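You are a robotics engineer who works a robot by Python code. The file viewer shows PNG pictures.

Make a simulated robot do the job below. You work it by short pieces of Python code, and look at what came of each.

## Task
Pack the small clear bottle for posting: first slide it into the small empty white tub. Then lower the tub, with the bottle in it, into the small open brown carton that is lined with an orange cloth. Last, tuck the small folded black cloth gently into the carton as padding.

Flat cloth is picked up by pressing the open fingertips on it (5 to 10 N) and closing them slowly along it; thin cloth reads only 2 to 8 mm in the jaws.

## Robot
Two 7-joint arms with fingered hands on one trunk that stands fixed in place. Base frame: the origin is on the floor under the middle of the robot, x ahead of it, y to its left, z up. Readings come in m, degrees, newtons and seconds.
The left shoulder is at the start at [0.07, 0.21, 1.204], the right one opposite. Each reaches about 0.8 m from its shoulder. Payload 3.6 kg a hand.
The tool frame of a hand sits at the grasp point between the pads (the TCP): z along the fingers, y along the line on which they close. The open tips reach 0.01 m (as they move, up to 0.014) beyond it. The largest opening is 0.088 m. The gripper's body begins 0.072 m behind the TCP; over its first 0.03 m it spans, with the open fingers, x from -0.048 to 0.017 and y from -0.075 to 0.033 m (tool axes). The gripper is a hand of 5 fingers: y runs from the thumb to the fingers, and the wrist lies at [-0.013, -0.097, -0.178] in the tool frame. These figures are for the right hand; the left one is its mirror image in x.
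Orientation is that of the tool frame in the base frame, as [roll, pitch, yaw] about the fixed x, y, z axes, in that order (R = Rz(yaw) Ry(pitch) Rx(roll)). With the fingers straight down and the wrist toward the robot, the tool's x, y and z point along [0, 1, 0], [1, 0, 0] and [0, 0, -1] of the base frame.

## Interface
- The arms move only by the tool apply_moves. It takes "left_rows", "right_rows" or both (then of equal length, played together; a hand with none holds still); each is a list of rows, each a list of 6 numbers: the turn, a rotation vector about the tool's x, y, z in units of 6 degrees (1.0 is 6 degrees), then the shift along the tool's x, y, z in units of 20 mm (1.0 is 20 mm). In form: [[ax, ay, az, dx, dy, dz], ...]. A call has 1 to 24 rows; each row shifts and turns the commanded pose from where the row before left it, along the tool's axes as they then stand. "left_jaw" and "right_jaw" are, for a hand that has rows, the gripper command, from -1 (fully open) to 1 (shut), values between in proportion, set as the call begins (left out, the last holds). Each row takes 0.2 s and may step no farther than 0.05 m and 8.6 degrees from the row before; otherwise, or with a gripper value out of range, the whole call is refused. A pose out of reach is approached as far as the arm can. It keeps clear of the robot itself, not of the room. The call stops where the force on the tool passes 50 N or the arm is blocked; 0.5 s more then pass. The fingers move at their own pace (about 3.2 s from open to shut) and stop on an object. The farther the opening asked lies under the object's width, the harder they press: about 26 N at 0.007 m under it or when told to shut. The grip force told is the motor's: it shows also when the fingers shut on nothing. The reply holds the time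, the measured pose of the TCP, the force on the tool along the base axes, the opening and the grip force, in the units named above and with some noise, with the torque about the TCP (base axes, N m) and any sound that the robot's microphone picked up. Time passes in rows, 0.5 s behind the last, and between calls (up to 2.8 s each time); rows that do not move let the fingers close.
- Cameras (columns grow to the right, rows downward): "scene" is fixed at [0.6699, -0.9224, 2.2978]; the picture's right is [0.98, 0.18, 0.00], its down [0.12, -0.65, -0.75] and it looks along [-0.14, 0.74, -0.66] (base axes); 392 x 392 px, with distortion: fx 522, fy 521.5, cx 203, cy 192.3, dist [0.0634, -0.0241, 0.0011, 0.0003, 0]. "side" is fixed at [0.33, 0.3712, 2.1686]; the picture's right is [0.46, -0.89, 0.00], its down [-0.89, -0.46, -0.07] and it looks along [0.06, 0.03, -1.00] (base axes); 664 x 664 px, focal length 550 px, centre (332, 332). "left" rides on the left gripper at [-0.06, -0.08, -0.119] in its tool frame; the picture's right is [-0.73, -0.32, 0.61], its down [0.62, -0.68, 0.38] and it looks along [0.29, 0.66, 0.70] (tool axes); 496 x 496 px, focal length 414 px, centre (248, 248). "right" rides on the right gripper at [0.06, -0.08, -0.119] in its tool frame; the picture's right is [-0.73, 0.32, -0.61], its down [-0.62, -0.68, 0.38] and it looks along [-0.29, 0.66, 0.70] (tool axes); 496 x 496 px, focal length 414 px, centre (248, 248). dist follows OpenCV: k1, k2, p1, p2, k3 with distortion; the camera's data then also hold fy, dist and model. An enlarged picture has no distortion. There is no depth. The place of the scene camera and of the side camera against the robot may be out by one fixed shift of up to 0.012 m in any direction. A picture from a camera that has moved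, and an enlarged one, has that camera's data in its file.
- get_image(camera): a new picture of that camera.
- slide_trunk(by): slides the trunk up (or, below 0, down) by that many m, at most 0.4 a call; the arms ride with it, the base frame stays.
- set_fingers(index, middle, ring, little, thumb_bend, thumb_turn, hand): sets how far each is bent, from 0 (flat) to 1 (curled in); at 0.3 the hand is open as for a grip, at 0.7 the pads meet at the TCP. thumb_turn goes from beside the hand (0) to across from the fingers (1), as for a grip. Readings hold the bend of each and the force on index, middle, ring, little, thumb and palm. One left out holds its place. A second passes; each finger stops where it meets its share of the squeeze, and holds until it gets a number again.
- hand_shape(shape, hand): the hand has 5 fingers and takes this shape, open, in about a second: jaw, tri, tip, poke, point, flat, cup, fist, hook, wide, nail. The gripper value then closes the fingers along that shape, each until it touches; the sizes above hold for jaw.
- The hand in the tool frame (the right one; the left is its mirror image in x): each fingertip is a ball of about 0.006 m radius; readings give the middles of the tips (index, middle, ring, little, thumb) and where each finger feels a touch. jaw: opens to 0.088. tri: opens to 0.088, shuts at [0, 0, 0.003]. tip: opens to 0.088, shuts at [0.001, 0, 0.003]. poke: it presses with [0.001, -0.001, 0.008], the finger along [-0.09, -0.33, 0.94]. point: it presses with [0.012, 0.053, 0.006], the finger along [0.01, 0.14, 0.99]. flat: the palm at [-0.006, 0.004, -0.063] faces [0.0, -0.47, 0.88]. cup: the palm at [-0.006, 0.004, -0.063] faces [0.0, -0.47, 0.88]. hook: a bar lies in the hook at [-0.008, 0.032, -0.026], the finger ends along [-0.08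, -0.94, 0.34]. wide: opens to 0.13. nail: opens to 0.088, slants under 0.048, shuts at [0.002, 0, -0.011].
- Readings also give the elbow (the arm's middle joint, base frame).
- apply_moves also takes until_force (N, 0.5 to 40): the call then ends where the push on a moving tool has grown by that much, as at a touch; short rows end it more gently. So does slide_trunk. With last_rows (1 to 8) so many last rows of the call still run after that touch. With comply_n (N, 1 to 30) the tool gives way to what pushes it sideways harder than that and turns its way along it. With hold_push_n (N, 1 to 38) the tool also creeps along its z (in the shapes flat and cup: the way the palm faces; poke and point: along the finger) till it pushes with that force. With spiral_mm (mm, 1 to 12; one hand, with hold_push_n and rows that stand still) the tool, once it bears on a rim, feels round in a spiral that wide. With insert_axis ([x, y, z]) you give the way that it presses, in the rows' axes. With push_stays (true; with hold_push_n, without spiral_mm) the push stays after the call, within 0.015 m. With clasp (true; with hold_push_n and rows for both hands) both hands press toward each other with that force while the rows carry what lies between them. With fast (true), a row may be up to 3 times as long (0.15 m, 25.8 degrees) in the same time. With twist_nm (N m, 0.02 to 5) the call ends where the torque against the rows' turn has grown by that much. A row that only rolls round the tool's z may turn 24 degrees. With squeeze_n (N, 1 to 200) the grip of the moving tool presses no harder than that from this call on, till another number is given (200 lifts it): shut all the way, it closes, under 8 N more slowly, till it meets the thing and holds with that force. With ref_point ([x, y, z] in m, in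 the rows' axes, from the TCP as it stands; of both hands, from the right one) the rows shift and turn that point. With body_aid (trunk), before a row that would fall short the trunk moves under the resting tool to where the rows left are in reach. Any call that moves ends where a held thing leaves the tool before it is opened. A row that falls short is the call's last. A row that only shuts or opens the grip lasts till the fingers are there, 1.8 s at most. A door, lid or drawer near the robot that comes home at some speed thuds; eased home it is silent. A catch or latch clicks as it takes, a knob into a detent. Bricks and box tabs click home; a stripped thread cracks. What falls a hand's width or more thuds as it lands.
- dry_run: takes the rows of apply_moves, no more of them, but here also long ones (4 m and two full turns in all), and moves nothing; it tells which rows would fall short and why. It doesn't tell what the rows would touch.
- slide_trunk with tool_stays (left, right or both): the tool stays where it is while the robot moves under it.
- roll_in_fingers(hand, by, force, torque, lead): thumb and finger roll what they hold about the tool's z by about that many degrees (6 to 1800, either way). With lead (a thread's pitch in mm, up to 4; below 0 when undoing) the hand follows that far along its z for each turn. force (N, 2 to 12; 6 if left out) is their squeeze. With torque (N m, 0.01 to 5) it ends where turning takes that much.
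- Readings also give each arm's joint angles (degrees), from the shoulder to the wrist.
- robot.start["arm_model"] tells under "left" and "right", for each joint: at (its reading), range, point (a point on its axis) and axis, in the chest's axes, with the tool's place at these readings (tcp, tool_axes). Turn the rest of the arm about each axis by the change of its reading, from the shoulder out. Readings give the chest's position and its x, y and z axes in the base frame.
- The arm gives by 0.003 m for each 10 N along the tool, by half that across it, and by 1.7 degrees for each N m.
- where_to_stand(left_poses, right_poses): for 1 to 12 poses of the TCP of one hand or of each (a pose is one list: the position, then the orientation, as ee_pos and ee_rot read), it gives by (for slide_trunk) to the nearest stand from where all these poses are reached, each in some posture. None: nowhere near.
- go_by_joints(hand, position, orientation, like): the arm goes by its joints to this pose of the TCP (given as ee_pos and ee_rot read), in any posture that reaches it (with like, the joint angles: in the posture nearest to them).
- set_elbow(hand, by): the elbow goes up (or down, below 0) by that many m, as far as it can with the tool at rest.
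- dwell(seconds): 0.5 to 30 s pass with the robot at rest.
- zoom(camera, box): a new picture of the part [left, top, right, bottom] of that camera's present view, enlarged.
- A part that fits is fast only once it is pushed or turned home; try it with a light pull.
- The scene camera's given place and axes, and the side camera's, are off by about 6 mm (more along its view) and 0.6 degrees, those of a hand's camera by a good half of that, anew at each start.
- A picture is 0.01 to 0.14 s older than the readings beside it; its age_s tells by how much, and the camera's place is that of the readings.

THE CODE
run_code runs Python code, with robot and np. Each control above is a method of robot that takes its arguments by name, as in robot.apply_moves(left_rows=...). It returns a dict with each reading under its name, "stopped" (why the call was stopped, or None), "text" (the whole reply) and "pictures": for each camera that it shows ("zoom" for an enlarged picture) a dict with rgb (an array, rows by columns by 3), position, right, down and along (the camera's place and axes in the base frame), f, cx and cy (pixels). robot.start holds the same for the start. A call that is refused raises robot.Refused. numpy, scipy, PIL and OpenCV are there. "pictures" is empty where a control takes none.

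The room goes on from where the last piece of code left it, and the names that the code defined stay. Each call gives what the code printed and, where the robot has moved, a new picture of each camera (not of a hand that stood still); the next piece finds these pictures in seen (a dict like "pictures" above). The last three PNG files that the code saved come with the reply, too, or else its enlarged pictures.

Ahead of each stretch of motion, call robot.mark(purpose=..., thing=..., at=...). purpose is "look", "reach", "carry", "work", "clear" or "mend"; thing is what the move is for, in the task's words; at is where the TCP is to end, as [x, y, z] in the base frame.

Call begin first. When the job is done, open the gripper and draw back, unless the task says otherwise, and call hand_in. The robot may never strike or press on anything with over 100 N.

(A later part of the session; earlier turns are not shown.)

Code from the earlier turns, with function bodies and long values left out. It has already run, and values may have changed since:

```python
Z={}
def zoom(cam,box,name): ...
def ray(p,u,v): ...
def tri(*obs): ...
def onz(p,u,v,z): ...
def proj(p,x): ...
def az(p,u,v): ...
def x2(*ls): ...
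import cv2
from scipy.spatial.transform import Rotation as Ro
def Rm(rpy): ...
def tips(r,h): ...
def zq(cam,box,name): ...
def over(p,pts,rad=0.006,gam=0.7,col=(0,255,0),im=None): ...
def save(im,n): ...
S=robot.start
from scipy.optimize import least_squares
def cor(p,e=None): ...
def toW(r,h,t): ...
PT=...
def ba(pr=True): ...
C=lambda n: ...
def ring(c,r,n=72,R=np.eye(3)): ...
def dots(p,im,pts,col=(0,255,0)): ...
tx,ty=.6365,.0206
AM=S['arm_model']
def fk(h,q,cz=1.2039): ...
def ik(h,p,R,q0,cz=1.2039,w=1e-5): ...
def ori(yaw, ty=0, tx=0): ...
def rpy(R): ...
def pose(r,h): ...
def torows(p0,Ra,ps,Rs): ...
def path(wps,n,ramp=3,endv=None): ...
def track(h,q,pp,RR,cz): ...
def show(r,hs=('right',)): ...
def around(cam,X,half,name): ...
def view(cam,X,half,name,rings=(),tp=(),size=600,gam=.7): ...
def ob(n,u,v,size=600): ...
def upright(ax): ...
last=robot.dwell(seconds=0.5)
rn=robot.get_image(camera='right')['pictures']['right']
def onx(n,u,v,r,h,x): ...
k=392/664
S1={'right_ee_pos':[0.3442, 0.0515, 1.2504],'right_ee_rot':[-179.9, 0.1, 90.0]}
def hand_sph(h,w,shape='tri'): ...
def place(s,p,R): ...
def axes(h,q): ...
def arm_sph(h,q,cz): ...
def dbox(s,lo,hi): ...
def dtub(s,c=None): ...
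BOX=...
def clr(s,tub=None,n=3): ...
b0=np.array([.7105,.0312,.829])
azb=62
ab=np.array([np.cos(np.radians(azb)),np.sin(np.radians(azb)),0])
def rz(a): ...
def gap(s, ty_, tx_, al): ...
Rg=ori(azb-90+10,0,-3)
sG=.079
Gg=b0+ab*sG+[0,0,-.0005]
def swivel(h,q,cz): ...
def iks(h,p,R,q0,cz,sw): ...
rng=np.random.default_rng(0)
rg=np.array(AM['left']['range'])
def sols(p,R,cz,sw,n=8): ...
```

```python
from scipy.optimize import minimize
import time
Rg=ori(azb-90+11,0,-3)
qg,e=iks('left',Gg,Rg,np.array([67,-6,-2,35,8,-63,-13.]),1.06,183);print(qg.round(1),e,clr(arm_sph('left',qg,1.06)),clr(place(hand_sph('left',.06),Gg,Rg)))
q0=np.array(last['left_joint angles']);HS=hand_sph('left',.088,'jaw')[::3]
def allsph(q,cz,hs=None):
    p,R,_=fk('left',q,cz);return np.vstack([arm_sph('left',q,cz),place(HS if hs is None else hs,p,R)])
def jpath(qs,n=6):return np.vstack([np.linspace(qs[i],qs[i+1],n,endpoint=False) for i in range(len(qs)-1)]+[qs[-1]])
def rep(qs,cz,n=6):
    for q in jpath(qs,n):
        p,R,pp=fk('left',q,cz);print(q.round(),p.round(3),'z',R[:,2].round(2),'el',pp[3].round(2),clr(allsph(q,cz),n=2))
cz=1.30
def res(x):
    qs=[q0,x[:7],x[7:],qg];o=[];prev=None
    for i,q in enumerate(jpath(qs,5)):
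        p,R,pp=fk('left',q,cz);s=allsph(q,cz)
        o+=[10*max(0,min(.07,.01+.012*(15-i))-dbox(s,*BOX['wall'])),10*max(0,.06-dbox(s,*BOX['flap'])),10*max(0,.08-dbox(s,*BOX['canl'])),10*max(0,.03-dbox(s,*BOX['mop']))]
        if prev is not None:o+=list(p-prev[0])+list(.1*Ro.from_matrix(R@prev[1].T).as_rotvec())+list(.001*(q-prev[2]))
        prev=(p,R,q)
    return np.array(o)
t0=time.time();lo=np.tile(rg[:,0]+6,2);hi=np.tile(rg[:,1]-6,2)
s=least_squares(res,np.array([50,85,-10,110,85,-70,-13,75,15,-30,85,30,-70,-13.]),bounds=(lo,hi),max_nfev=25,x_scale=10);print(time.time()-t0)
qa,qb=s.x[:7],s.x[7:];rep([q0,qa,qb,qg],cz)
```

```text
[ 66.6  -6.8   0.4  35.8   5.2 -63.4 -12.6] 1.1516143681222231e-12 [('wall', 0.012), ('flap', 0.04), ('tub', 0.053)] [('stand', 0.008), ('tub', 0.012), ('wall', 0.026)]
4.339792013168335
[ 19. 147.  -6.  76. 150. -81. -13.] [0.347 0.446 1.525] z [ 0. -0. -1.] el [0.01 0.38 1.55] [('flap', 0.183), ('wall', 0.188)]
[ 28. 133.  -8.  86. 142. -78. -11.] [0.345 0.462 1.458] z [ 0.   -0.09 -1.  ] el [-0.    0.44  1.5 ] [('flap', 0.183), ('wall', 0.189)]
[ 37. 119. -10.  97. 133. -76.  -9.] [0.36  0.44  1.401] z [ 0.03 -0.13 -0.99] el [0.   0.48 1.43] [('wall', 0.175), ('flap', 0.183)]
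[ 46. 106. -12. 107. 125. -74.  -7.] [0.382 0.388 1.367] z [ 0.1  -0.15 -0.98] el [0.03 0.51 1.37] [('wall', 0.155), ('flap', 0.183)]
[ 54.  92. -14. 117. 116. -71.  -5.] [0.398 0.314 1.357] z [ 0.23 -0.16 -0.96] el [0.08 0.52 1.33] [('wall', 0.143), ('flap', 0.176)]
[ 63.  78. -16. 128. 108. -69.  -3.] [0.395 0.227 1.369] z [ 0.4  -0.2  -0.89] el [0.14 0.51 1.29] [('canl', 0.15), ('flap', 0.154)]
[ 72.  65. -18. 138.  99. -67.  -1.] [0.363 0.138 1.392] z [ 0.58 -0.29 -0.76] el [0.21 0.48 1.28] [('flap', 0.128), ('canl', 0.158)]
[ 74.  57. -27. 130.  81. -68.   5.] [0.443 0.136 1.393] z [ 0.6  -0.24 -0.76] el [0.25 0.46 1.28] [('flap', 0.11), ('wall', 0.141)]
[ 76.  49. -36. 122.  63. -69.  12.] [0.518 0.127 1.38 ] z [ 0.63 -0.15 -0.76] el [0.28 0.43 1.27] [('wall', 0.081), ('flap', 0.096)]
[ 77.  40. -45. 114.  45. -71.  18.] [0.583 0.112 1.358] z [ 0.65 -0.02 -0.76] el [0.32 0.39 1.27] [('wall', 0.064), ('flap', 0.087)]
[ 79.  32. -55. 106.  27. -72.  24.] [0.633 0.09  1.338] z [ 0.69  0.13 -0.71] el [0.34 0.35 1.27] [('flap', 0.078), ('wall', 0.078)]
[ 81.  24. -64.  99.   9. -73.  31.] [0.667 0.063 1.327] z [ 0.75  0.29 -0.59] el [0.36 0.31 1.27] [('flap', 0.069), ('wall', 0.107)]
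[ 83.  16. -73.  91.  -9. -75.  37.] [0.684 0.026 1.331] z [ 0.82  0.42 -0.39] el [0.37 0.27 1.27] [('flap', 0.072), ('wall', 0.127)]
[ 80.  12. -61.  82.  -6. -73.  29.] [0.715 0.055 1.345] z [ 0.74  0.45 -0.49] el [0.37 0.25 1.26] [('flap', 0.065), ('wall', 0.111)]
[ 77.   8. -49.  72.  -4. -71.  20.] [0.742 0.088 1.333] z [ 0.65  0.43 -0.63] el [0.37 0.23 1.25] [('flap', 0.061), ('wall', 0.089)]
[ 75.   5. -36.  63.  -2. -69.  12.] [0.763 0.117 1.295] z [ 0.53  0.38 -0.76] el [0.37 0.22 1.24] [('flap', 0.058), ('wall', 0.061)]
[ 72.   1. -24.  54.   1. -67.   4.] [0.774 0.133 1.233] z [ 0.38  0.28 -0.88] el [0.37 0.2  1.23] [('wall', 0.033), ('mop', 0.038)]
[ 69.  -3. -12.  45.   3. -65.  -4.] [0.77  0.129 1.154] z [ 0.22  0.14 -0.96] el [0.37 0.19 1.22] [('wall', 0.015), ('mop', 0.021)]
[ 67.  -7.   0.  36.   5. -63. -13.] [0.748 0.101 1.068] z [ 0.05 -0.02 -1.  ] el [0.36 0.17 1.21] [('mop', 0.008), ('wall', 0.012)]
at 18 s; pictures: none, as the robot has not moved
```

```python
BOX['mop']=([.822,-.15,1.02],[.87,.08,1.22])
qb,e=iks('left',np.array([.725,.04,1.17]),ori(-20,0,-20),qg,cz,165);print(qb.round(),e)
def res(x):
    o=[];prev=None
    for i,q in enumerate(jpath([q0,x,qb],7)):
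        p,R,pp=fk('left',q,cz);s=allsph(q,cz)
        o+=[10*max(0,.06-dbox(s,*BOX['wall'])),10*max(0,.05-dbox(s,*BOX['flap'])),10*max(0,.08-dbox(s,*BOX['canl']))]
        if prev is not None:o+=list(p-prev[0])+list(.1*Ro.from_matrix(R@prev[1].T).as_rotvec())+list(.001*(q-prev[2]))
        prev=(p,R,q)
    return np.array(o)
hi=rg[:,1]-6;hi[3]=132
qa=least_squares(res,np.minimum(qa,hi-.1),bounds=(rg[:,0]+6,hi),max_nfev=30,x_scale=10).x;rep([q0,qa,qb],cz,7)
p,R=pose(last,'right');PR=np.array([.50,-.27,1.06])
rows=path([(p,R),(PR,rz(-10)@R)],13);print(path.mx,robot.dry_run(right_rows=rows)['text'][:150])
```

```text
[ 58.  -2. -19.  68.  16. -67.   2.] 1.1811801996475742e-08
[ 19. 147.  -6.  76. 150. -81. -13.] [0.347 0.446 1.525] z [ 0. -0. -1.] el [0.01 0.38 1.55] [('flap', 0.183), ('wall', 0.188)]
[ 39. 133. -22.  79. 149. -80. -10.] [0.299 0.521 1.468] z [ 0.13 -0.29 -0.95] el [-0.04  0.44  1.48] [('flap', 0.183), ('wall', 0.239)]
[ 58. 120. -38.  82. 147. -79.  -8.] [0.307 0.537 1.396] z [ 0.18 -0.53 -0.83] el [-0.04  0.48  1.39] [('flap', 0.183), ('wall', 0.23)]
[ 77. 107. -54.  84. 145. -78.  -6.] [0.357 0.496 1.35 ] z [ 0.11 -0.7  -0.71] el [0.01 0.51 1.33] [('wall', 0.179), ('flap', 0.183)]
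[ 96.  94. -70.  87. 143. -77.  -3.] [0.411 0.417 1.348] z [-0.03 -0.74 -0.68] el [0.07 0.52 1.31] [('wall', 0.123), ('canl', 0.171)]
[116.  81. -86.  90. 141. -77.  -1.] [0.442 0.324 1.374] z [-0.16 -0.64 -0.75] el [0.14 0.51 1.34] [('wall', 0.09), ('flap', 0.17)]
[ 135.   68. -102.   93.  140.  -76.    1.] [0.443 0.244 1.406] z [-0.19 -0.44 -0.88] el [0.17 0.48 1.4 ] [('wall', 0.086), ('flap', 0.176)]
[ 154.   55. -118.   95.  138.  -75.    4.] [0.429 0.197 1.432] z [-0.12 -0.16 -0.98] el [0.17 0.44 1.47] [('wall', 0.102), ('flap', 0.183)]
[ 141.   47. -104.   91.  120.  -74.    3.] [0.488 0.162 1.423] z [ 0.05  0.02 -1.  ] el [0.22 0.41 1.47] [('wall', 0.06), ('flap', 0.181)]
[127.  39. -90.  88. 103. -73.   3.] [0.542 0.114 1.416] z [ 0.22  0.09 -0.97] el [0.28 0.38 1.46] [('wall', 0.073), ('flap', 0.175)]
[113.  31. -76.  84.  86. -72.   3.] [0.588 0.063 1.406] z [ 0.36  0.07 -0.93] el [0.32 0.34 1.42] [('wall', 0.086), ('flap', 0.16)]
[100.  22. -61.  80.  68. -71.   2.] [0.629 0.023 1.389] z [ 0.45 -0.01 -0.89] el [0.36 0.3  1.36] [('wall', 0.092), ('flap', 0.135)]
[ 86.  14. -47.  76.  51. -69.   2.] [0.67  0.006 1.354] z [ 0.47 -0.08 -0.88] el [0.37 0.26 1.3 ] [('wall', 0.077), ('flap', 0.095)]
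[ 72.   6. -33.  72.  34. -68.   2.] [0.708 0.014 1.285] z [ 0.44 -0.12 -0.89] el [0.37 0.23 1.23] [('flap', 0.042), ('wall', 0.063)]
[ 58.  -2. -19.  68.  16. -67.   2.] [0.725 0.04  1.17 ] z [ 0.32 -0.12 -0.94] el [0.35 0.19 1.16] [('flap', 0.029), ('mop', 0.041)]
(np.float64(0.038), np.float64(1.0)) every row is in reach
right fingertips at the last pose, as now bent (base frame): [[0.506, -0.267, 1.062], [0.5, -0.276, 1.052], [0.462, -0.304, 1.08
at 18 s; pictures: scene, side
```

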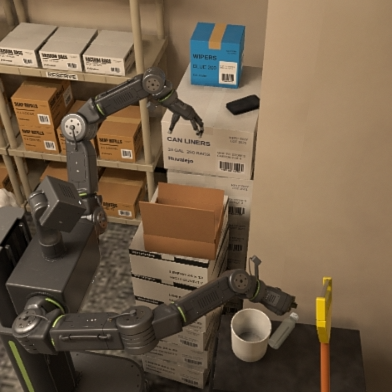

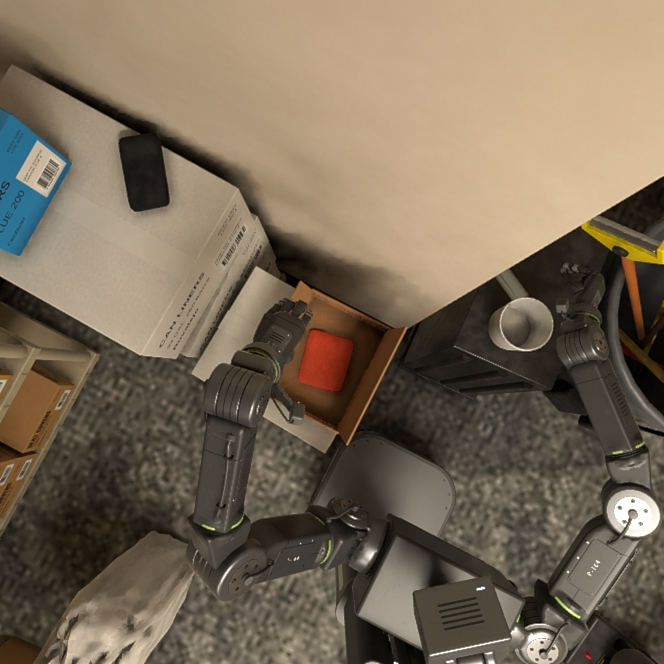

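```python
qa=np.array([118,57,-74,110,118,-72,2.]);rep([q0,qa,qb],1.31,6)
ok=min(clr(allsph(q,1.31))[0][1] for q in jpath([q0,qa,qb],10))>.03;print(ok)
if ok:
    rows=path([(p,R),(np.array([.48,-.29,1.06]),ori(12,42,-8))],14);print(path.mx,robot.dry_run(right_rows=rows)['text'][:60])
    robot.mark(purpose='clear',thing='small clear bottle',at=[.48,-.29,1.06])
    last=robot.apply_moves(right_rows=rows,right_jaw=-1);print(last['stopped'],last['right_ee_pos'],last['right_elbow'])
    robot.mark(purpose='mend',thing='small clear bottle',at=[float(v) for v in Gg])
    last=robot.slide_trunk(by=0.225);cz=last['chest position'][2]
    pa,Ra,_=fk('left',qa,cz)
    last=robot.go_by_joints(hand='left',position=[float(v) for v in pa],orientation=[float(v) for v in rpy(Ra)],like=[float(v) for v in qa]);show(last,('left',))
```

```text
[ 19. 147.  -6.  76. 150. -81. -13.] [0.347 0.446 1.535] z [ 0. -0. -1.] el [0.01 0.38 1.56] [('wall', 0.188), ('flap', 0.19)]
[ 36. 132. -17.  82. 145. -79. -10.] [0.318 0.504 1.469] z [ 0.08 -0.23 -0.97] el [-0.02  0.44  1.49] [('flap', 0.19), ('wall', 0.218)]
[ 52. 117. -29.  87. 140. -78.  -8.] [0.338 0.501 1.401] z [ 0.1  -0.41 -0.91] el [-0.01  0.49  1.41] [('flap', 0.19), ('wall', 0.197)]
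[ 69. 102. -40.  93. 134. -76.  -5.] [0.387 0.442 1.363] z [ 0.06 -0.51 -0.86] el [0.04 0.51 1.35] [('wall', 0.148), ('flap', 0.19)]
[ 85.  87. -51.  99. 129. -75.  -3.] [0.43  0.345 1.365] z [ 0.01 -0.5  -0.87] el [0.11 0.51 1.32] [('wall', 0.106), ('canl', 0.174)]
[102.  72. -63. 104. 123. -73.  -0.] [0.441 0.231 1.389] z [ 0.01 -0.37 -0.93] el [0.18 0.49 1.35] [('wall', 0.094), ('flap', 0.167)]
[118.  57. -74. 110. 118. -72.   2.] [0.42  0.126 1.408] z [ 0.11 -0.15 -0.98] el [0.23 0.45 1.41] [('wall', 0.145), ('flap', 0.174)]
[108.  47. -65. 103. 101. -71.   2.] [0.488 0.097 1.418] z [ 0.28 -0.15 -0.95] el [0.28 0.42 1.39] [('wall', 0.114), ('flap', 0.162)]
[ 98.  37. -56.  96.  84. -70.   2.] [0.553 0.07  1.421] z [ 0.4  -0.17 -0.9 ] el [0.32 0.38 1.36] [('wall', 0.09), ('flap', 0.142)]
[ 88.  28. -46.  89.  67. -70.   2.] [0.613 0.051 1.407] z [ 0.47 -0.2  -0.86] el [0.35 0.33 1.32] [('wall', 0.063), ('flap', 0.116)]
[ 78.  18. -37.  82.  50. -69.   2.] [0.668 0.043 1.367] z [ 0.49 -0.2  -0.85] el [0.37 0.29 1.27] [('wall', 0.048), ('flap', 0.073)]
[ 68.   8. -28.  75.  33. -68.   2.] [0.71  0.042 1.291] z [ 0.44 -0.17 -0.88] el [0.36 0.24 1.22] [('flap', 0.03), ('wall', 0.042)]
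[ 58.  -2. -19.  68.  16. -67.   2.] [0.725 0.04  1.18 ] z [ 0.32 -0.12 -0.94] el [0.35 0.19 1.17] [('flap', 0.032), ('mop', 0.041)]
False
at 18 s; pictures: none, as the robot has not moved
```

```python
qa=np.array([138,52,-98,102,127,-73,3.])
mn=min(clr(allsph(q,1.32))[0][1] for q in jpath([q0,qa,qb],10));print(mn,fk('left',qa,1.32)[0])
if mn>.03:
    p,R=pose(last,'right')
    rows=path([(p,R),(np.array([.48,-.29,1.06]),ori(12,42,-8))],14);print(path.mx,robot.dry_run(right_rows=rows)['text'][:60])
    robot.mark(purpose='clear',thing='small clear bottle',at=[.48,-.29,1.06])
    last=robot.apply_moves(right_rows=rows,right_jaw=-1);print(last['stopped'],last['right_ee_pos'],last['right_elbow'])
    robot.mark(purpose='mend',thing='small clear bottle',at=[float(v) for v in Gg])
    last=robot.slide_trunk(by=0.235);cz=last['chest position'][2]
    pa,Ra,_=fk('left',qa,cz)
    last=robot.go_by_joints(hand='left',position=[float(v) for v in pa],orientation=[float(v) for v in rpy(Ra)],like=[float(v) for v in qa]);show(last,('left',))
```

```text
0.036 [0.42908035 0.13514205 1.42857684]
(np.float64(0.037), np.float64(3.3)) every row is in reach
right fingertips at the last pose, as 
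None [0.48, -0.2931, 1.0598] [0.1153, -0.515, 1.102]
Traceback (most recent call last):
  File "code29", line 11, in <module>
    last=robot.go_by_joints(hand='left',position=[float(v) for v in pa],orientation=[float(v) for v in rpy(Ra)],like=[float(v) for v in qa]);show(last,('left',))
Refused: it found no way there; nothing moved
at 25 s; pictures: scene, right, left, side
```

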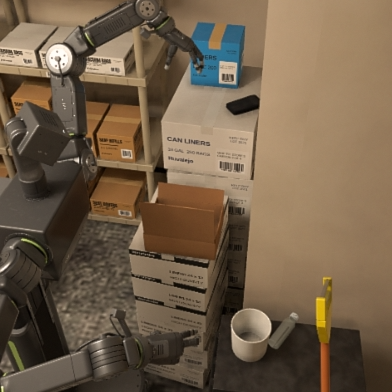

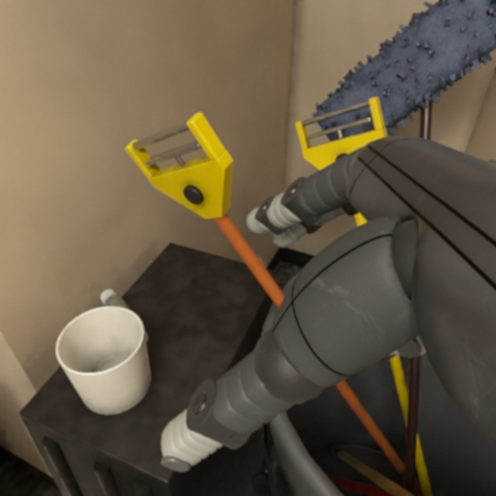

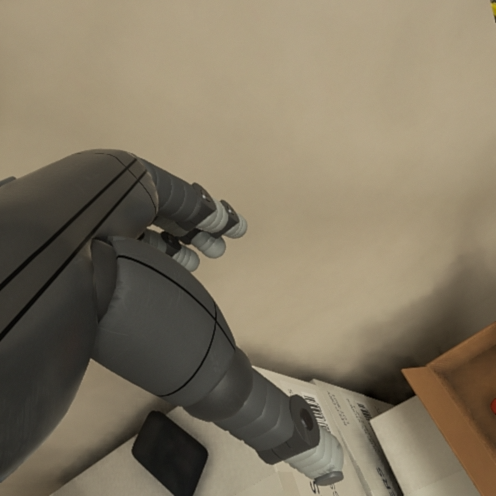

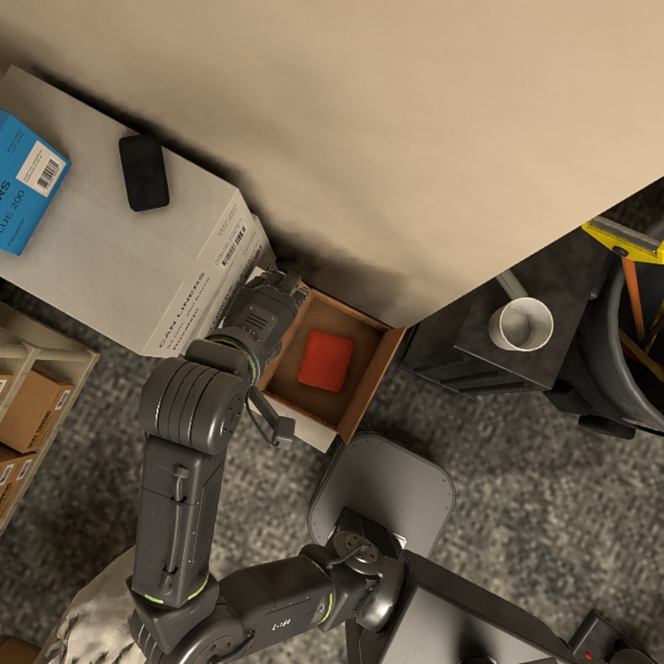

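```python
q0=np.array(last['left_joint angles']);print(q0,cz)
def chk(qs):
    o=[]
    for a,b in zip(qs[:-1],qs[1:]):
        Q=jpath([a,b],14);ps=np.array([fk('left',q,cz)[0] for q in Q]);d=ps[-1]-ps[0];t=np.clip((ps-ps[0])@d/(d@d),0,1)
        o.append((round(float(min(ps[0,2],ps[-1,2])-ps[:,2].min()),3),round(float(np.linalg.norm(ps-ps[0]-t[:,None]*d,axis=1).max()),3),min((clr(allsph(q,cz))[0] for q in Q),key=lambda a:a[1])))
    return o
for qa in([138,52,-98,102,127,-73,3.],[118,57,-74,110,118,-72,2.],[114,58,-76,106,122,-75,2.],[120,56,-86,104,126,-74,2.],[100,62,-58,114,114,-74,0.],[72,65,-22,130,102,-72,-1.]):
    print(qa,fk('left',qa,cz)[0].round(3),chk([q0,np.array(qa),qb]))
```

```text
[ 19.  146.5  -5.9  76.1 150.3 -80.7 -12.6] 1.3189
[138, 52, -98, 102, 127, -73, 3.0] [0.429 0.135 1.427] [(0.063, 0.173, ('wall', 0.081)), (0.0, 0.135, ('flap', 0.036))]
[118, 57, -74, 110, 118, -72, 2.0] [0.42  0.126 1.417] [(0.049, 0.16, ('wall', 0.093)), (0.0, 0.125, ('flap', 0.03))]
[114, 58, -76, 106, 122, -75, 2.0] [0.43  0.144 1.388] [(0.036, 0.166, ('wall', 0.087)), (0.0, 0.111, ('flap', 0.029))]
[120, 56, -86, 104, 126, -74, 2.0] [0.432 0.138 1.376] [(0.033, 0.174, ('wall', 0.082)), (0.0, 0.115, ('flap', 0.031))]
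[100, 62, -58, 114, 114, -74, 0.0] [0.422 0.153 1.386] [(0.032, 0.155, ('wall', 0.101)), (0.0, 0.111, ('wall', 0.016))]
[72, 65, -22, 130, 102, -72, -1.0] [0.393 0.164 1.394] [(0.03, 0.128, ('wall', 0.132)), (0.0, 0.123, ('wall', -0.017))]
at 25 s; pictures: none, as the robot has not moved
```

```python
def gj(q,p=None,R=None):
    global last
    a,b,_=fk('left',q,last['chest position'][2])
    p=a if p is None else p;R=b if R is None else R
    last=robot.go_by_joints(hand='left',position=[float(v) for v in p],orientation=[float(v) for v in rpy(R)],like=[float(v) for v in q]);show(last,('left',))
qa=np.array([120,56,-86,104,126,-74,2.]);gj(qa)
```

```text
t 29.1 stopped None chest [0.0027, -0.0008, 1.3181]
  left ee_pos [0.4319, 0.1385, 1.377]
  left ee_rot [177.9, 11.6, 33.1]
  left wrist_force [0.3, 0.0, 0.0]
  left moment [0.0, -0.01, -0.02]
  left grip_width 0.0877
  left finger_force 0.0
  left bend [0.3, 0.3, 0.3, 0.3, 0.3, 0.97]
  left finger forces [0.0, 0.0, 0.1, 0.0, 0.0, 0.0]
  left fingertips [[-0.0052, 0.0489, 0.0014], [0.0091, 0.0495, 0.0022], [0.0225, 0.0497, -0.0001], [0.0362, 0.0484, -0.016], [0.0004, -0.0503, 0.0008]]
  left joint angles [116.8, 56.0, -81.4, 104.6, 124.4, -75.7, 3.5]
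  left elbow [0.2384, 0.4513, 1.4115]
at 29 s; pictures: scene, left, side
```

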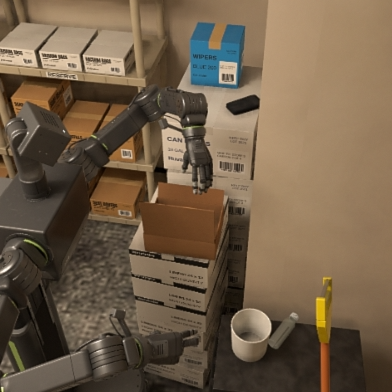

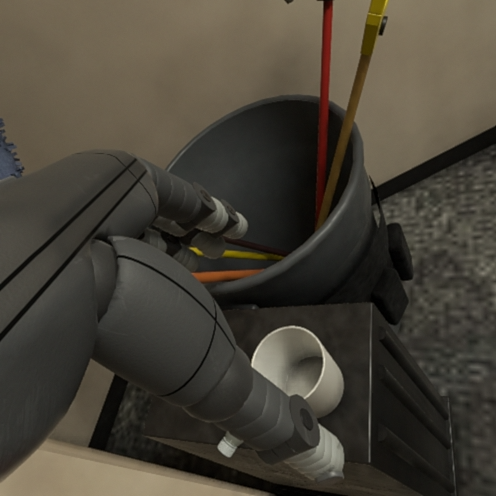

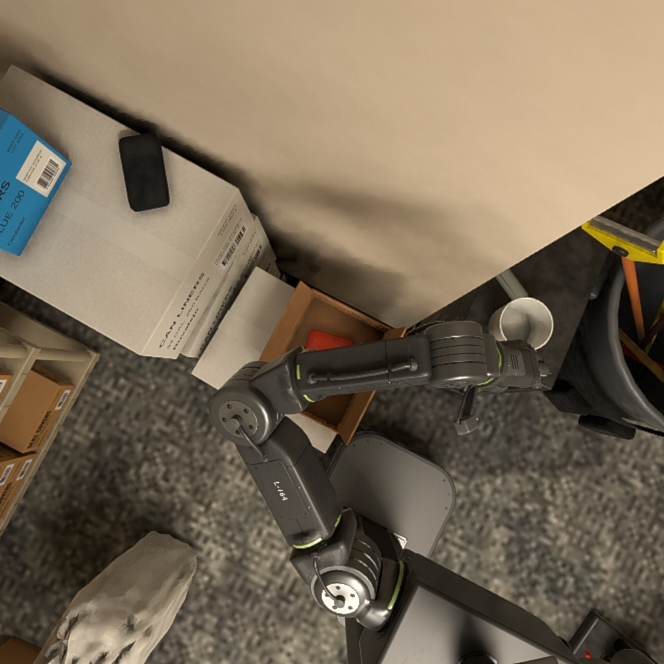

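```python
Z['lq']=seen['left'];Z['lq']['cam']='left';zq('left',[200,310,370,480],'l7')
qn=np.array(last['left_joint angles'])
qb,e=iks('left',np.array([.725,.035,1.19]),ori(-20,0,-20),qb,cz,168);print(qb.round(),e)
c_=chk([qn,qb]);print(c_,min(dbox(allsph(q,cz),*BOX['wall']) for q in jpath([qn,qb],20)))
if c_[0][2][1]>.028: gj(qb)
```

```text
[ 58.  -4. -16.  68.  14. -68.   0.] 1.3544254620449017e-10
[(0.0, 0.118, ('flap', 0.037))] 0.04813886001359532
t 31.3 stopped None chest [0.004, -0.0015, 1.3179]
  left ee_pos [0.7253, 0.0336, 1.1904]
  left ee_rot [159.9, 0.1, 69.9]
  left wrist_force [-0.2, 0.1, -0.9]
  left moment [0.01, -0.01, 0.0]
  left grip_width 0.0878
  left finger_force 0.2
  left bend [0.3, 0.3, 0.3, 0.3, 0.3, 0.97]
  left finger forces [0.0, 0.0, 0.0, 0.0, 0.1, 0.0]
  left fingertips [[-0.0052, 0.0489, 0.0014], [0.0091, 0.0495, 0.0022], [0.0225, 0.0497, -0.0001], [0.0362, 0.0484, -0.016], [0.0004, -0.0503, 0.0008]]
  left joint angles [63.3, 7.9, -36.0, 69.5, 27.5, -63.4, 14.2]
  left elbow [0.3538, 0.2356, 1.201]
at 31 s; pictures: scene, left, side, 134_zoom.png
```

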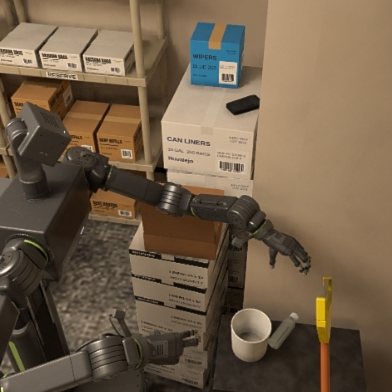

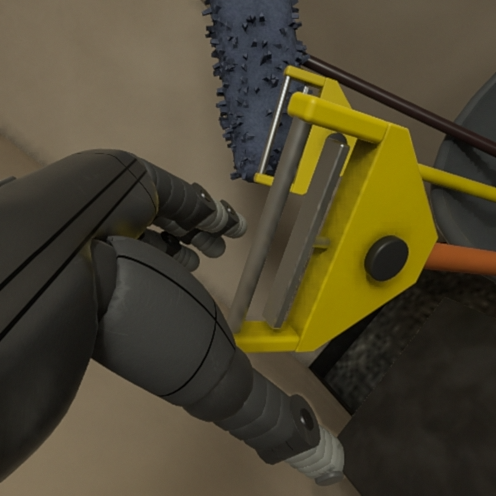

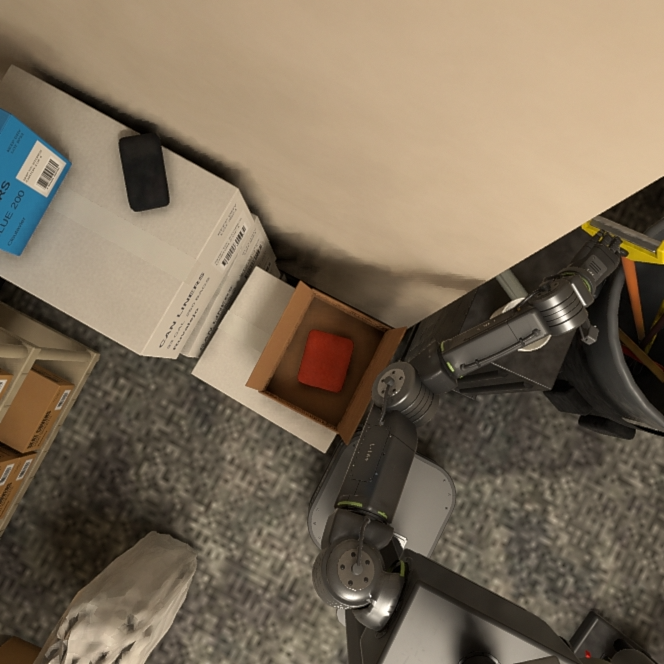

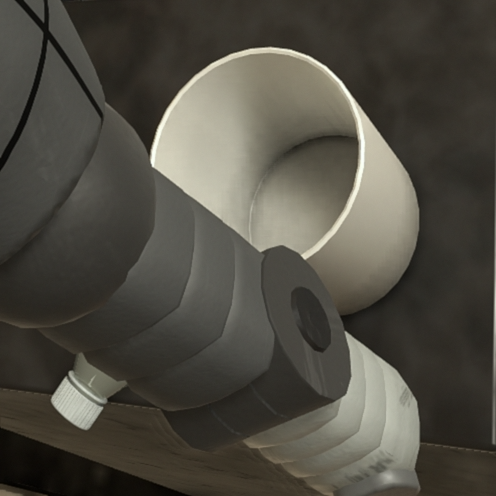

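```python
def st(r=None,w=None,shape='tri',tub=None):
    r=r or last;q=np.array(r['left_joint angles']);c=r['chest position'][2];p,R=pose(r,'left')
    a=arm_sph('left',q,c);a[:,:3]+=p-fk('left',q,c)[0]
    print('swivel',round(swivel('left',q,c)),'arm',clr(a,tub),'hand',clr(place(hand_sph('left',r['left_grip_width'],shape),p,R),tub))
print('mop',tri((cor(dict(seen['left'],cam='left')),382,259),(C('r4'),175,293)),tri((cor(dict(seen['left'],cam='left')),316,351),(C('r4'),79,203)))
print('cap end',onz(C('l7'),69,416,.829),b0+ab*.135)
last=robot.hand_shape(shape='tri',hand='left')
dz=cz-1.06
rows=path([pose(last,'left'),(Gg+[-.002,-.02,dz+.004],Rg)],9);print(path.mx,robot.dry_run(left_rows=rows)['text'][:160])
last=robot.apply_moves(left_rows=rows,left_jaw=-.42);show(last,('left',));st()
```

```text
mop (array([ 0.8636, -0.0529,  1.0477]), [0.0023, 0.0023]) (array([0.8399, 0.0405, 1.0616]), [0.0014, 0.0014])
cap end [0.7768 0.1518 0.829 ] [0.77387866 0.15039793 0.829     ]
(np.float64(0.017), np.float64(2.7)) every row is in reach
left fingertips at the last pose, as now bent (base frame): [[0.79, 0.062, 1.091], [0.795, 0.075, 1.09], [0.743, 0.105, 1.132], [0.744, 0.
t 35.2 stopped None chest [0.0043, -0.0016, 1.3179]
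  left ee_pos [0.7453, 0.0824, 1.0908]
  left ee_rot [177.0, -0.2, 73.0]
  left wrist_force [0.7, 0.6, 0.1]
  left moment [0.03, -0.02, 0.02]
  left grip_width 0.0645
  left finger_force 0.1
  left bend [0.41, 0.41, 0.95, 0.96, 0.4, 0.99]
  left finger forces [0.1, 0.0, 0.0, 0.1, 0.0, 0.0]
  left fingertips [[-0.0067, 0.037, 0.0041], [0.0073, 0.0374, 0.003], [0.0218, -0.0062, -0.046], [0.0305, -0.0076, -0.0522], [-0.0007, -0.038, 0.0032]]
  left joint angles [68.9, 3.1, -36.2, 39.8, 32.9, -61.3, 3.3]
  left elbow [0.3633, 0.2092, 1.2288]
  > left joints allow a turn about the tool's z of: [20.0, -40.0]
swivel 145 arm [('wall', 0.014), ('flap', 0.052), ('mop', 0.148)] hand [('mop', 0.019), ('wall', 0.045), ('mopstick', 0.118)]
at 35 s; pictures: scene, left, side
```

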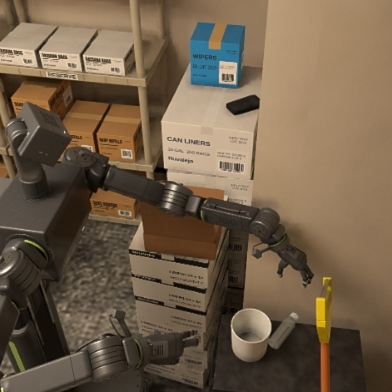

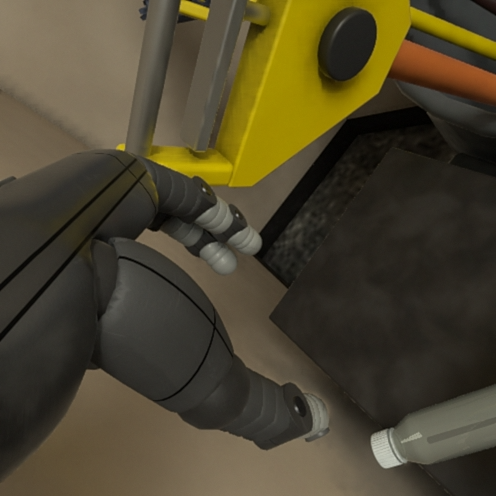

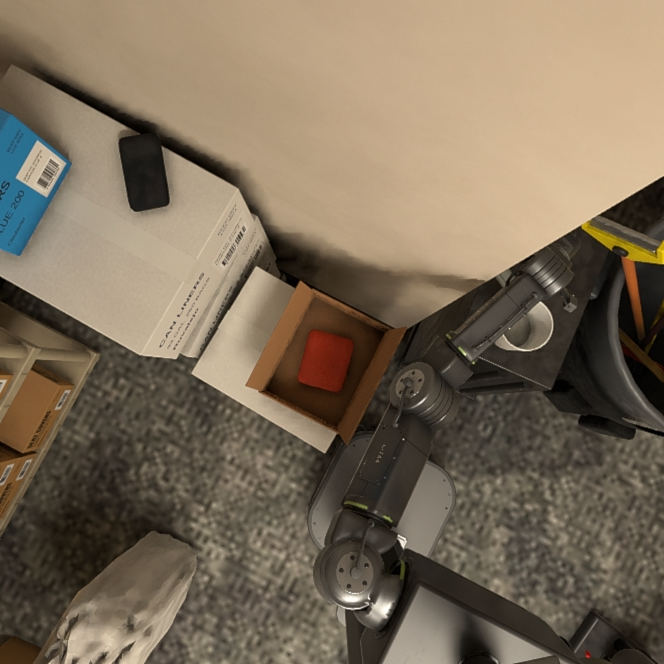

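```python
last=robot.set_elbow(hand='left',by=-0.02);show(last,('left',));st()
q=np.array(last['left_joint angles']);a=arm_sph('left',q,cz);a[:,:3]+=pose(last,'left')[0]-fk('left',q,cz)[0]
p=cor(zq('side',[370,215,600,445],'s13'));im=over(p,[])
for s_ in a[:18]:over(p,[s_[:3]],rad=s_[3],im=im)
for s_ in a[18:]:over(p,[s_[:3]],rad=s_[3],im=im,col=(255,0,0))
save(np.hstack([over(p,[]),im]),'o1')
Rl=np.c_[[0,0,1],np.cross(ab,[0,0,1]),ab]
def botr(b,u):
    e1=np.cross(u,[1,0,0]);e1/=np.linalg.norm(e1);Rl=np.c_[e1,np.cross(u,e1),u]
    return [ring(b+u*t,r_,R=Rl) for t,r_ in((.001,.019),(.05,.019),(.096,.019),(.12,.0137),(.135,.0137))]
save(np.hstack([view('left',b0+ab*.09,80,'l8',botr(b0,ab)),view('scene',b0+ab*.07,30,'c15',botr(b0,ab))]),'o2')
```

```text
t 36.2 stopped None chest [0.0042, -0.0017, 1.3183]
  left ee_pos [0.745, 0.0826, 1.0904]
  left ee_rot [177.0, -0.2, 73.0]
  left wrist_force [0.0, -0.3, -0.2]
  left moment [0.04, -0.01, -0.01]
  left grip_width 0.0645
  left finger_force 0.0
  left bend [0.41, 0.41, 0.95, 0.96, 0.4, 0.99]
  left finger forces [0.1, 0.0, 0.1, 0.0, 0.1, 0.0]
  left fingertips [[-0.007, 0.0367, 0.0027], [0.0073, 0.0374, 0.003], [0.0218, -0.0062, -0.046], [0.0305, -0.0076, -0.0522], [-0.0007, -0.038, 0.0032]]
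  left joint angles [67.0, 0.3, -26.7, 39.9, 25.2, -63.0, -0.2]
  left elbow [0.3628, 0.1994, 1.2214]
swivel 155 arm [('wall', 0.018), ('flap', 0.054), ('mop', 0.148)] hand [('mop', 0.02), ('wall', 0.045), ('mopstick', 0.118)]
at 36 s; pictures: scene, side, o1.png, o2.png
```

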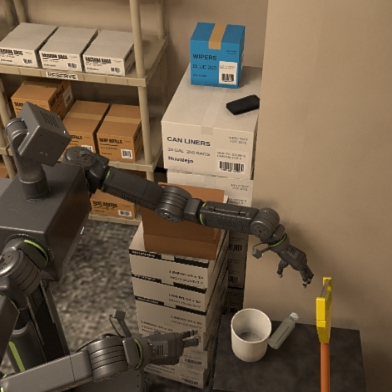

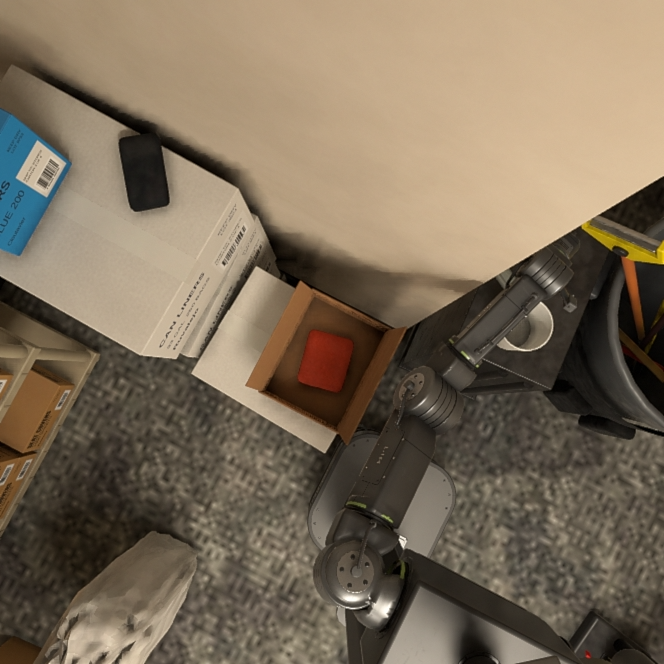

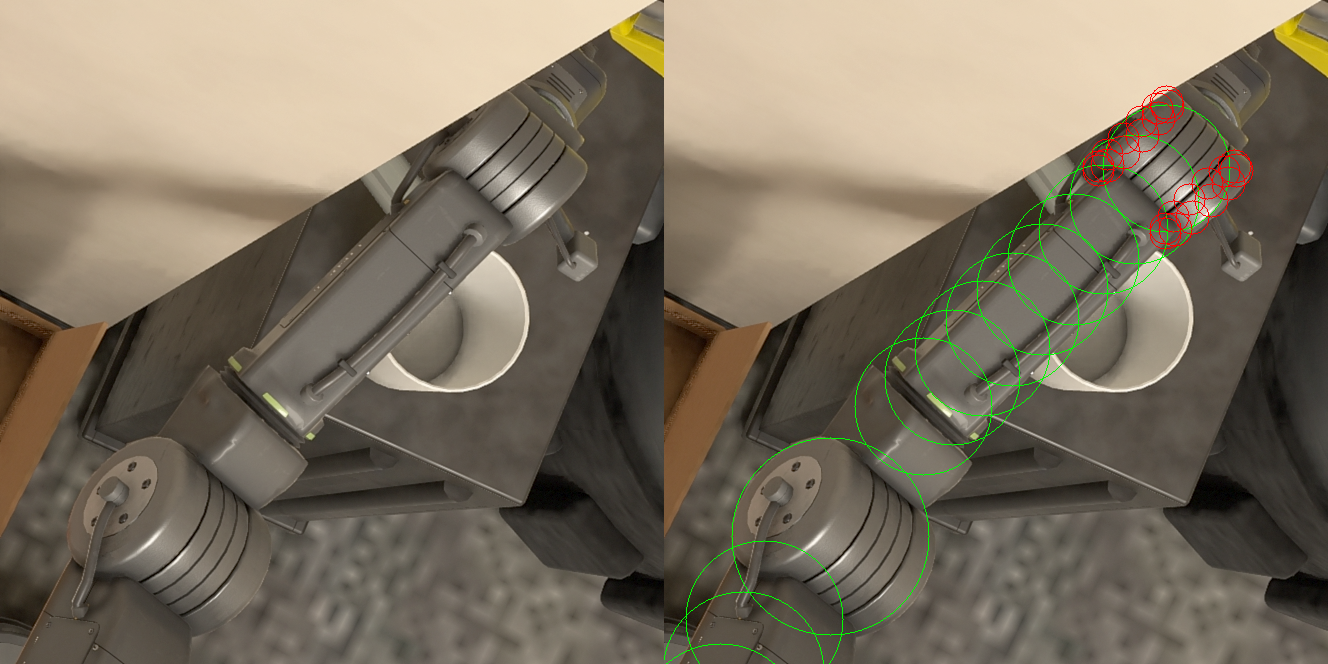

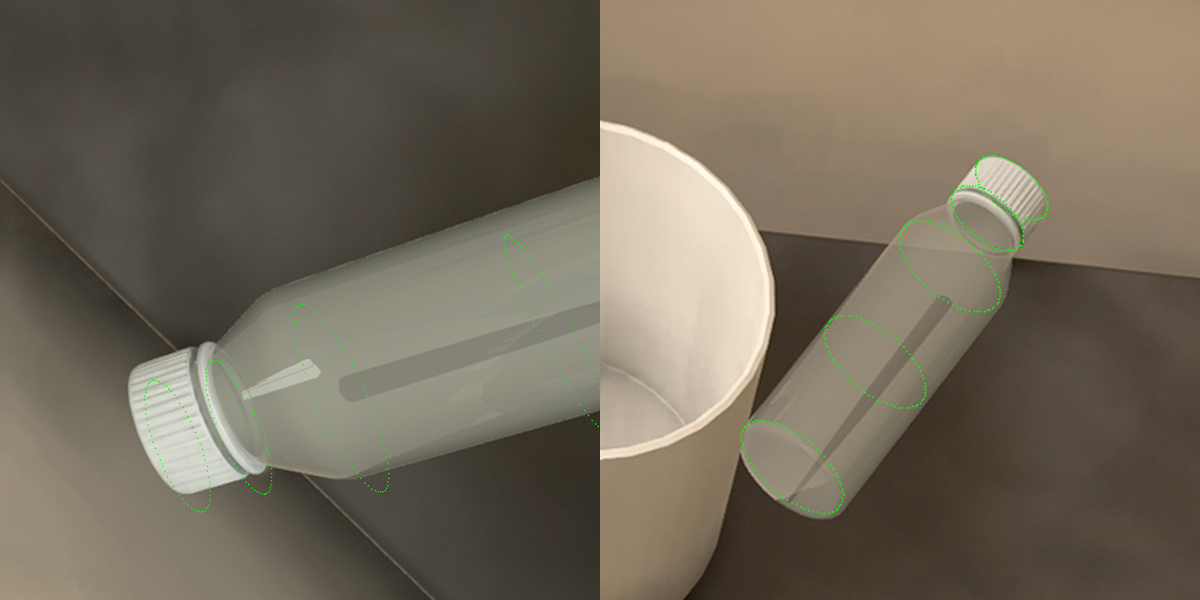

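```python
_arm=arm_sph
def arm_sph(h,q,cz):
    a=_arm(h,q,cz);a[11:18,3]=.034;return a
k8=496/600
PT['capend']=[('l8',160*k8,430*k8),('c15',412*392/600,188*392/600),('l7',69,416)]
PT['neck']=[('l8',233*k8,407*k8),('c15',386*392/600,222*392/600),('l7',87,390)]
PT['tub']=[('s1',313,492),('c1',122.5,160),('r1',250,299),('l7',258,158,.002),('r5',257,277)]
PT['cap']+=[('r5',375,47),('r6',294*k8,235*k8,.001)]
W=ba()
for sw in(145,155):
  for dl,s_ in((11,.079),(13,.079),(13,.075)):
    R=ori(azb-90+dl,0,-3);g=b0+ab*s_
    q,e=iks('left',g,R,np.array(last['left_joint angles']),1.06,sw);print(sw,dl,s_,clr(arm_sph('left',q,1.06)),clr(place(hand_sph('left',.064),g,R)))
```

```text
res kn s6 [-0.9  2.1]
  res kn s7 [0.  2.4]
  res kn c8 [ 1.1 -1.9]
  res tub s1 [-2.3 -0.1]
  res tub r5 [ 2.2 -0.1]
  res C c8 [-2.   0.2]
side [  0.9  -3.1 -15.9] [0.18 0.22 0.05]
scene [ -4.1 -11.5  -1. ] [-0.73 -0.03  0.13]
right [-2.4  6.9  1.5] [-0.12  0.41  0.1 ]
left [-3.2  0.5  1.2] [-0.45 -0.07  0.07]
cap [0.788  0.0401 0.9425]
bot [0.7887 0.0405 0.8062]
tub [0.639  0.0207 0.9201]
flapRfar [0.4772 0.2804 1.1364]
flapRnear [0.2275 0.28   1.136 ]
flapLfar [0.4775 0.5173 1.0205]
rimLfar [0.4797 0.4914 0.9653]
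rimRfar [0.4795 0.2962 0.9672]
rimRnear [0.2233 0.2982 0.9682]
stackfarL [0.4774 0.6434 0.8829]
stacknearR [0.1623 0.2964 0.8798]
standnearL [0.5347 0.1228 0.8072]
mopknob [ 0.824  -0.0437  1.0766]
moptopL [0.837  0.0731 1.1329]
moptopR [ 0.8107 -0.0596  1.2078]
canl [0.5605 0.6845 1.176 ]
capend [0.7792 0.1521 0.8247]
neck [0.7709 0.1365 0.8246]
145 11 0.079 [('flap', 0.003), ('wall', 0.005), ('cR', 0.019)] [('stand', 0.008), ('tub', 0.012), ('wall', 0.026)]
145 13 0.079 [('flap', 0.003), ('wall', 0.008), ('cR', 0.019)] [('stand', 0.008), ('tub', 0.014), ('wall', 0.029)]
145 13 0.075 [('flap', 0.003), ('wall', 0.011), ('cR', 0.019)] [('stand', 0.008), ('tub', 0.015), ('wall', 0.032)]
155 11 0.079 [('wall', 0.008), ('flap', 0.014), ('cR', 0.03)] [('stand', 0.008), ('tub', 0.012), ('wall', 0.026)]
155 13 0.079 [('wall', 0.012), ('flap', 0.014), ('cR', 0.03)] [('stand', 0.008), ('tub', 0.014), ('wall', 0.029)]
155 13 0.075 [('wall', 0.015), ('flap', 0.015), ('cR', 0.031)] [('stand', 0.008), ('tub', 0.015), ('wall', 0.032)]
at 36 s; pictures: none, as the robot has not moved
```

```python
def upd():
    global zs,b0,ab,azb,tx,ty
    zs=float(np.mean([W['bot'][2],W['capend'][2]-.019,W['neck'][2]-.019]));b0=onz(*ob('c13',314,580,784),zs+.019);d=W['capend']-b0;d[2]=0;ab=d/np.linalg.norm(d);azb=np.degrees(np.arctan2(ab[1],ab[0]))
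    tx,ty=onz(C('s1'),313,492,zs+.116)[:2];BOX['stand'][1][2]=zs;print(zs,b0,azb,np.linalg.norm(d),tx,ty)
upd()
_dtub=dtub
def dtub(s,c=None):return _dtub(s,np.array([tx,ty,zs]) if c is None else c)
Rg=ori(azb-90+13,0,-4);sG=.077;Gg=b0+ab*sG+[0,0,-.001]
q,e=iks('left',Gg,Rg,np.array(last['left_joint angles']),1.056,155);print(Gg,q.round(),clr(arm_sph('left',q,1.056)))
rows=path([pose(last,'left'),(Gg+[0,-.002,cz-1.056],Rg)],4,2)
robot.mark(purpose='mend',thing='small clear bottle',at=[float(v) for v in Gg])
last=robot.apply_moves(left_rows=rows,until_force=5);show(last,('left',));st()
q=np.array(last['left_joint angles'])
for c_ in(1.25,1.2,1.15,1.1,1.056):print(c_,clr(arm_sph('left',q,c_)))
```

```text
0.8058002713295601 [0.7142 0.0318 0.8248] 61.634360335739665 0.1367586405418716 0.6394 0.0192
[0.75078244 0.09955489 0.8238    ] [ 68.   1. -26.  36.  26. -60.  -1.] [('wall', 0.011), ('flap', 0.015), ('cR', 0.031)]
t 37.5 stopped None chest [0.0042, -0.0015, 1.3183]
  left ee_pos [0.7503, 0.0984, 1.0863]
  left ee_rot [176.4, 0.1, 74.6]
  left wrist_force [-0.2, -1.2, 0.4]
  left moment [-0.01, 0.0, -0.02]
  left grip_width 0.0645
  left finger_force 0.1
  left bend [0.41, 0.41, 0.95, 0.96, 0.4, 0.99]
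  left finger forces [0.0, 0.0, 0.0, 0.0, 0.1, 0.0]
  left fingertips [[-0.007, 0.0367, 0.0027], [0.0073, 0.0374, 0.003], [0.0218, -0.0062, -0.046], [0.0305, -0.0076, -0.0522], [-0.0007, -0.038, 0.0032]]
  left joint angles [67.0, 1.4, -26.0, 38.8, 25.3, -61.4, -0.3]
  left elbow [0.3652, 0.207, 1.2236]
  > left joints allow a turn about the tool's z of: [20.0, -40.0]
swivel 155 arm [('wall', 0.011), ('flap', 0.049), ('mop', 0.15)] hand [('mop', 0.02), ('wall', 0.03), ('mopstick', 0.129)]
1.25 [('wall', 0.013), ('flap', 0.014), ('cR', 0.143)]
1.2 [('wall', 0.013), ('flap', 0.013), ('cR', 0.099)]
1.15 [('wall', 0.013), ('flap', 0.013), ('cR', 0.061)]
1.1 [('wall', 0.013), ('flap', 0.013), ('cR', 0.035)]
1.056 [('wall', 0.013), ('flap', 0.014), ('cR', 0.029)]
at 38 s; pictures: scene, left, side
```

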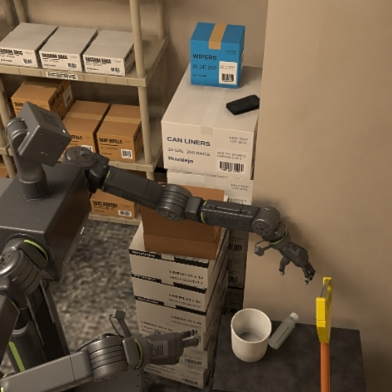

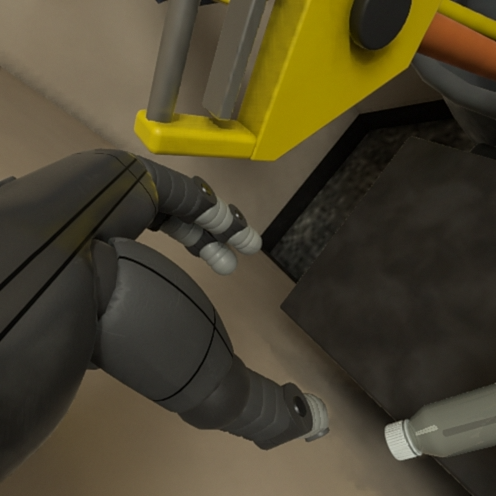

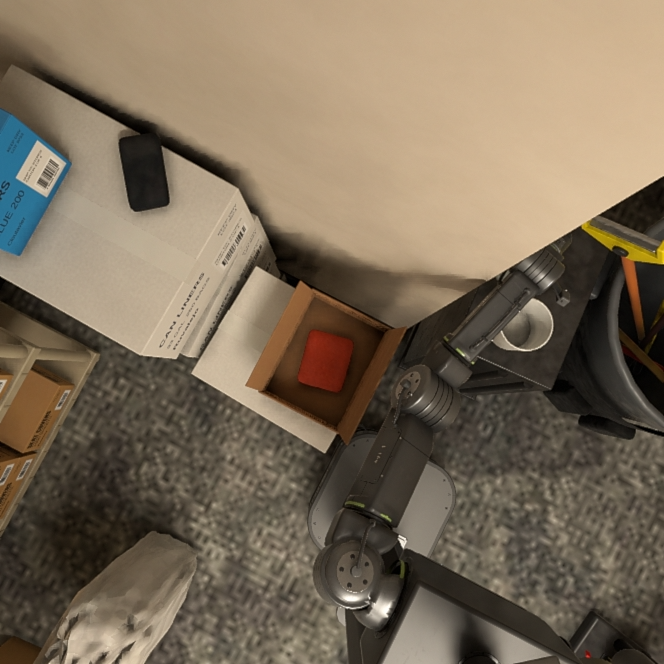

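```python
last=robot.slide_trunk(by=-0.228,until_force=5);show(last,('left',));st()
tp=tips(last,'left');X=b0+ab*.08
save(np.hstack([view('left',X,130,'l9',botr(b0,ab),tp),view('scene',X,35,'c16',botr(b0,ab),tp),view('right',X+[0,0,.06],80,'r8',[ring([tx,ty,zs+.116],.061)],tp)]),'o1')
```

```text
t 52.2 stopped None chest [0.0035, -0.0018, 1.092]
  left ee_pos [0.7497, 0.0993, 0.8595]
  left ee_rot [176.4, 0.0, 74.6]
  left wrist_force [0.0, -0.3, 0.4]
  left moment [-0.01, -0.02, 0.02]
  left grip_width 0.0645
  left finger_force 0.0
  left bend [0.41, 0.41, 0.95, 0.96, 0.4, 0.99]
  left finger forces [0.0, 0.1, 0.0, 0.0, 0.1, 0.1]
  left fingertips [[-0.007, 0.0367, 0.0027], [0.0073, 0.0374, 0.003], [0.0218, -0.0062, -0.046], [0.0305, -0.0076, -0.0522], [-0.0007, -0.038, 0.0032]]
  left joint angles [67.1, 1.1, -25.4, 38.2, 24.8, -61.2, -0.7]
  left elbow [0.3663, 0.2055, 0.9957]
swivel 156 arm [('wall', 0.011), ('flap', 0.014), ('cR', 0.033)] hand [('wall', 0.029), ('stand', 0.042), ('tub', 0.043)]
at 52 s; pictures: scene, right, left, side, o1.png
```

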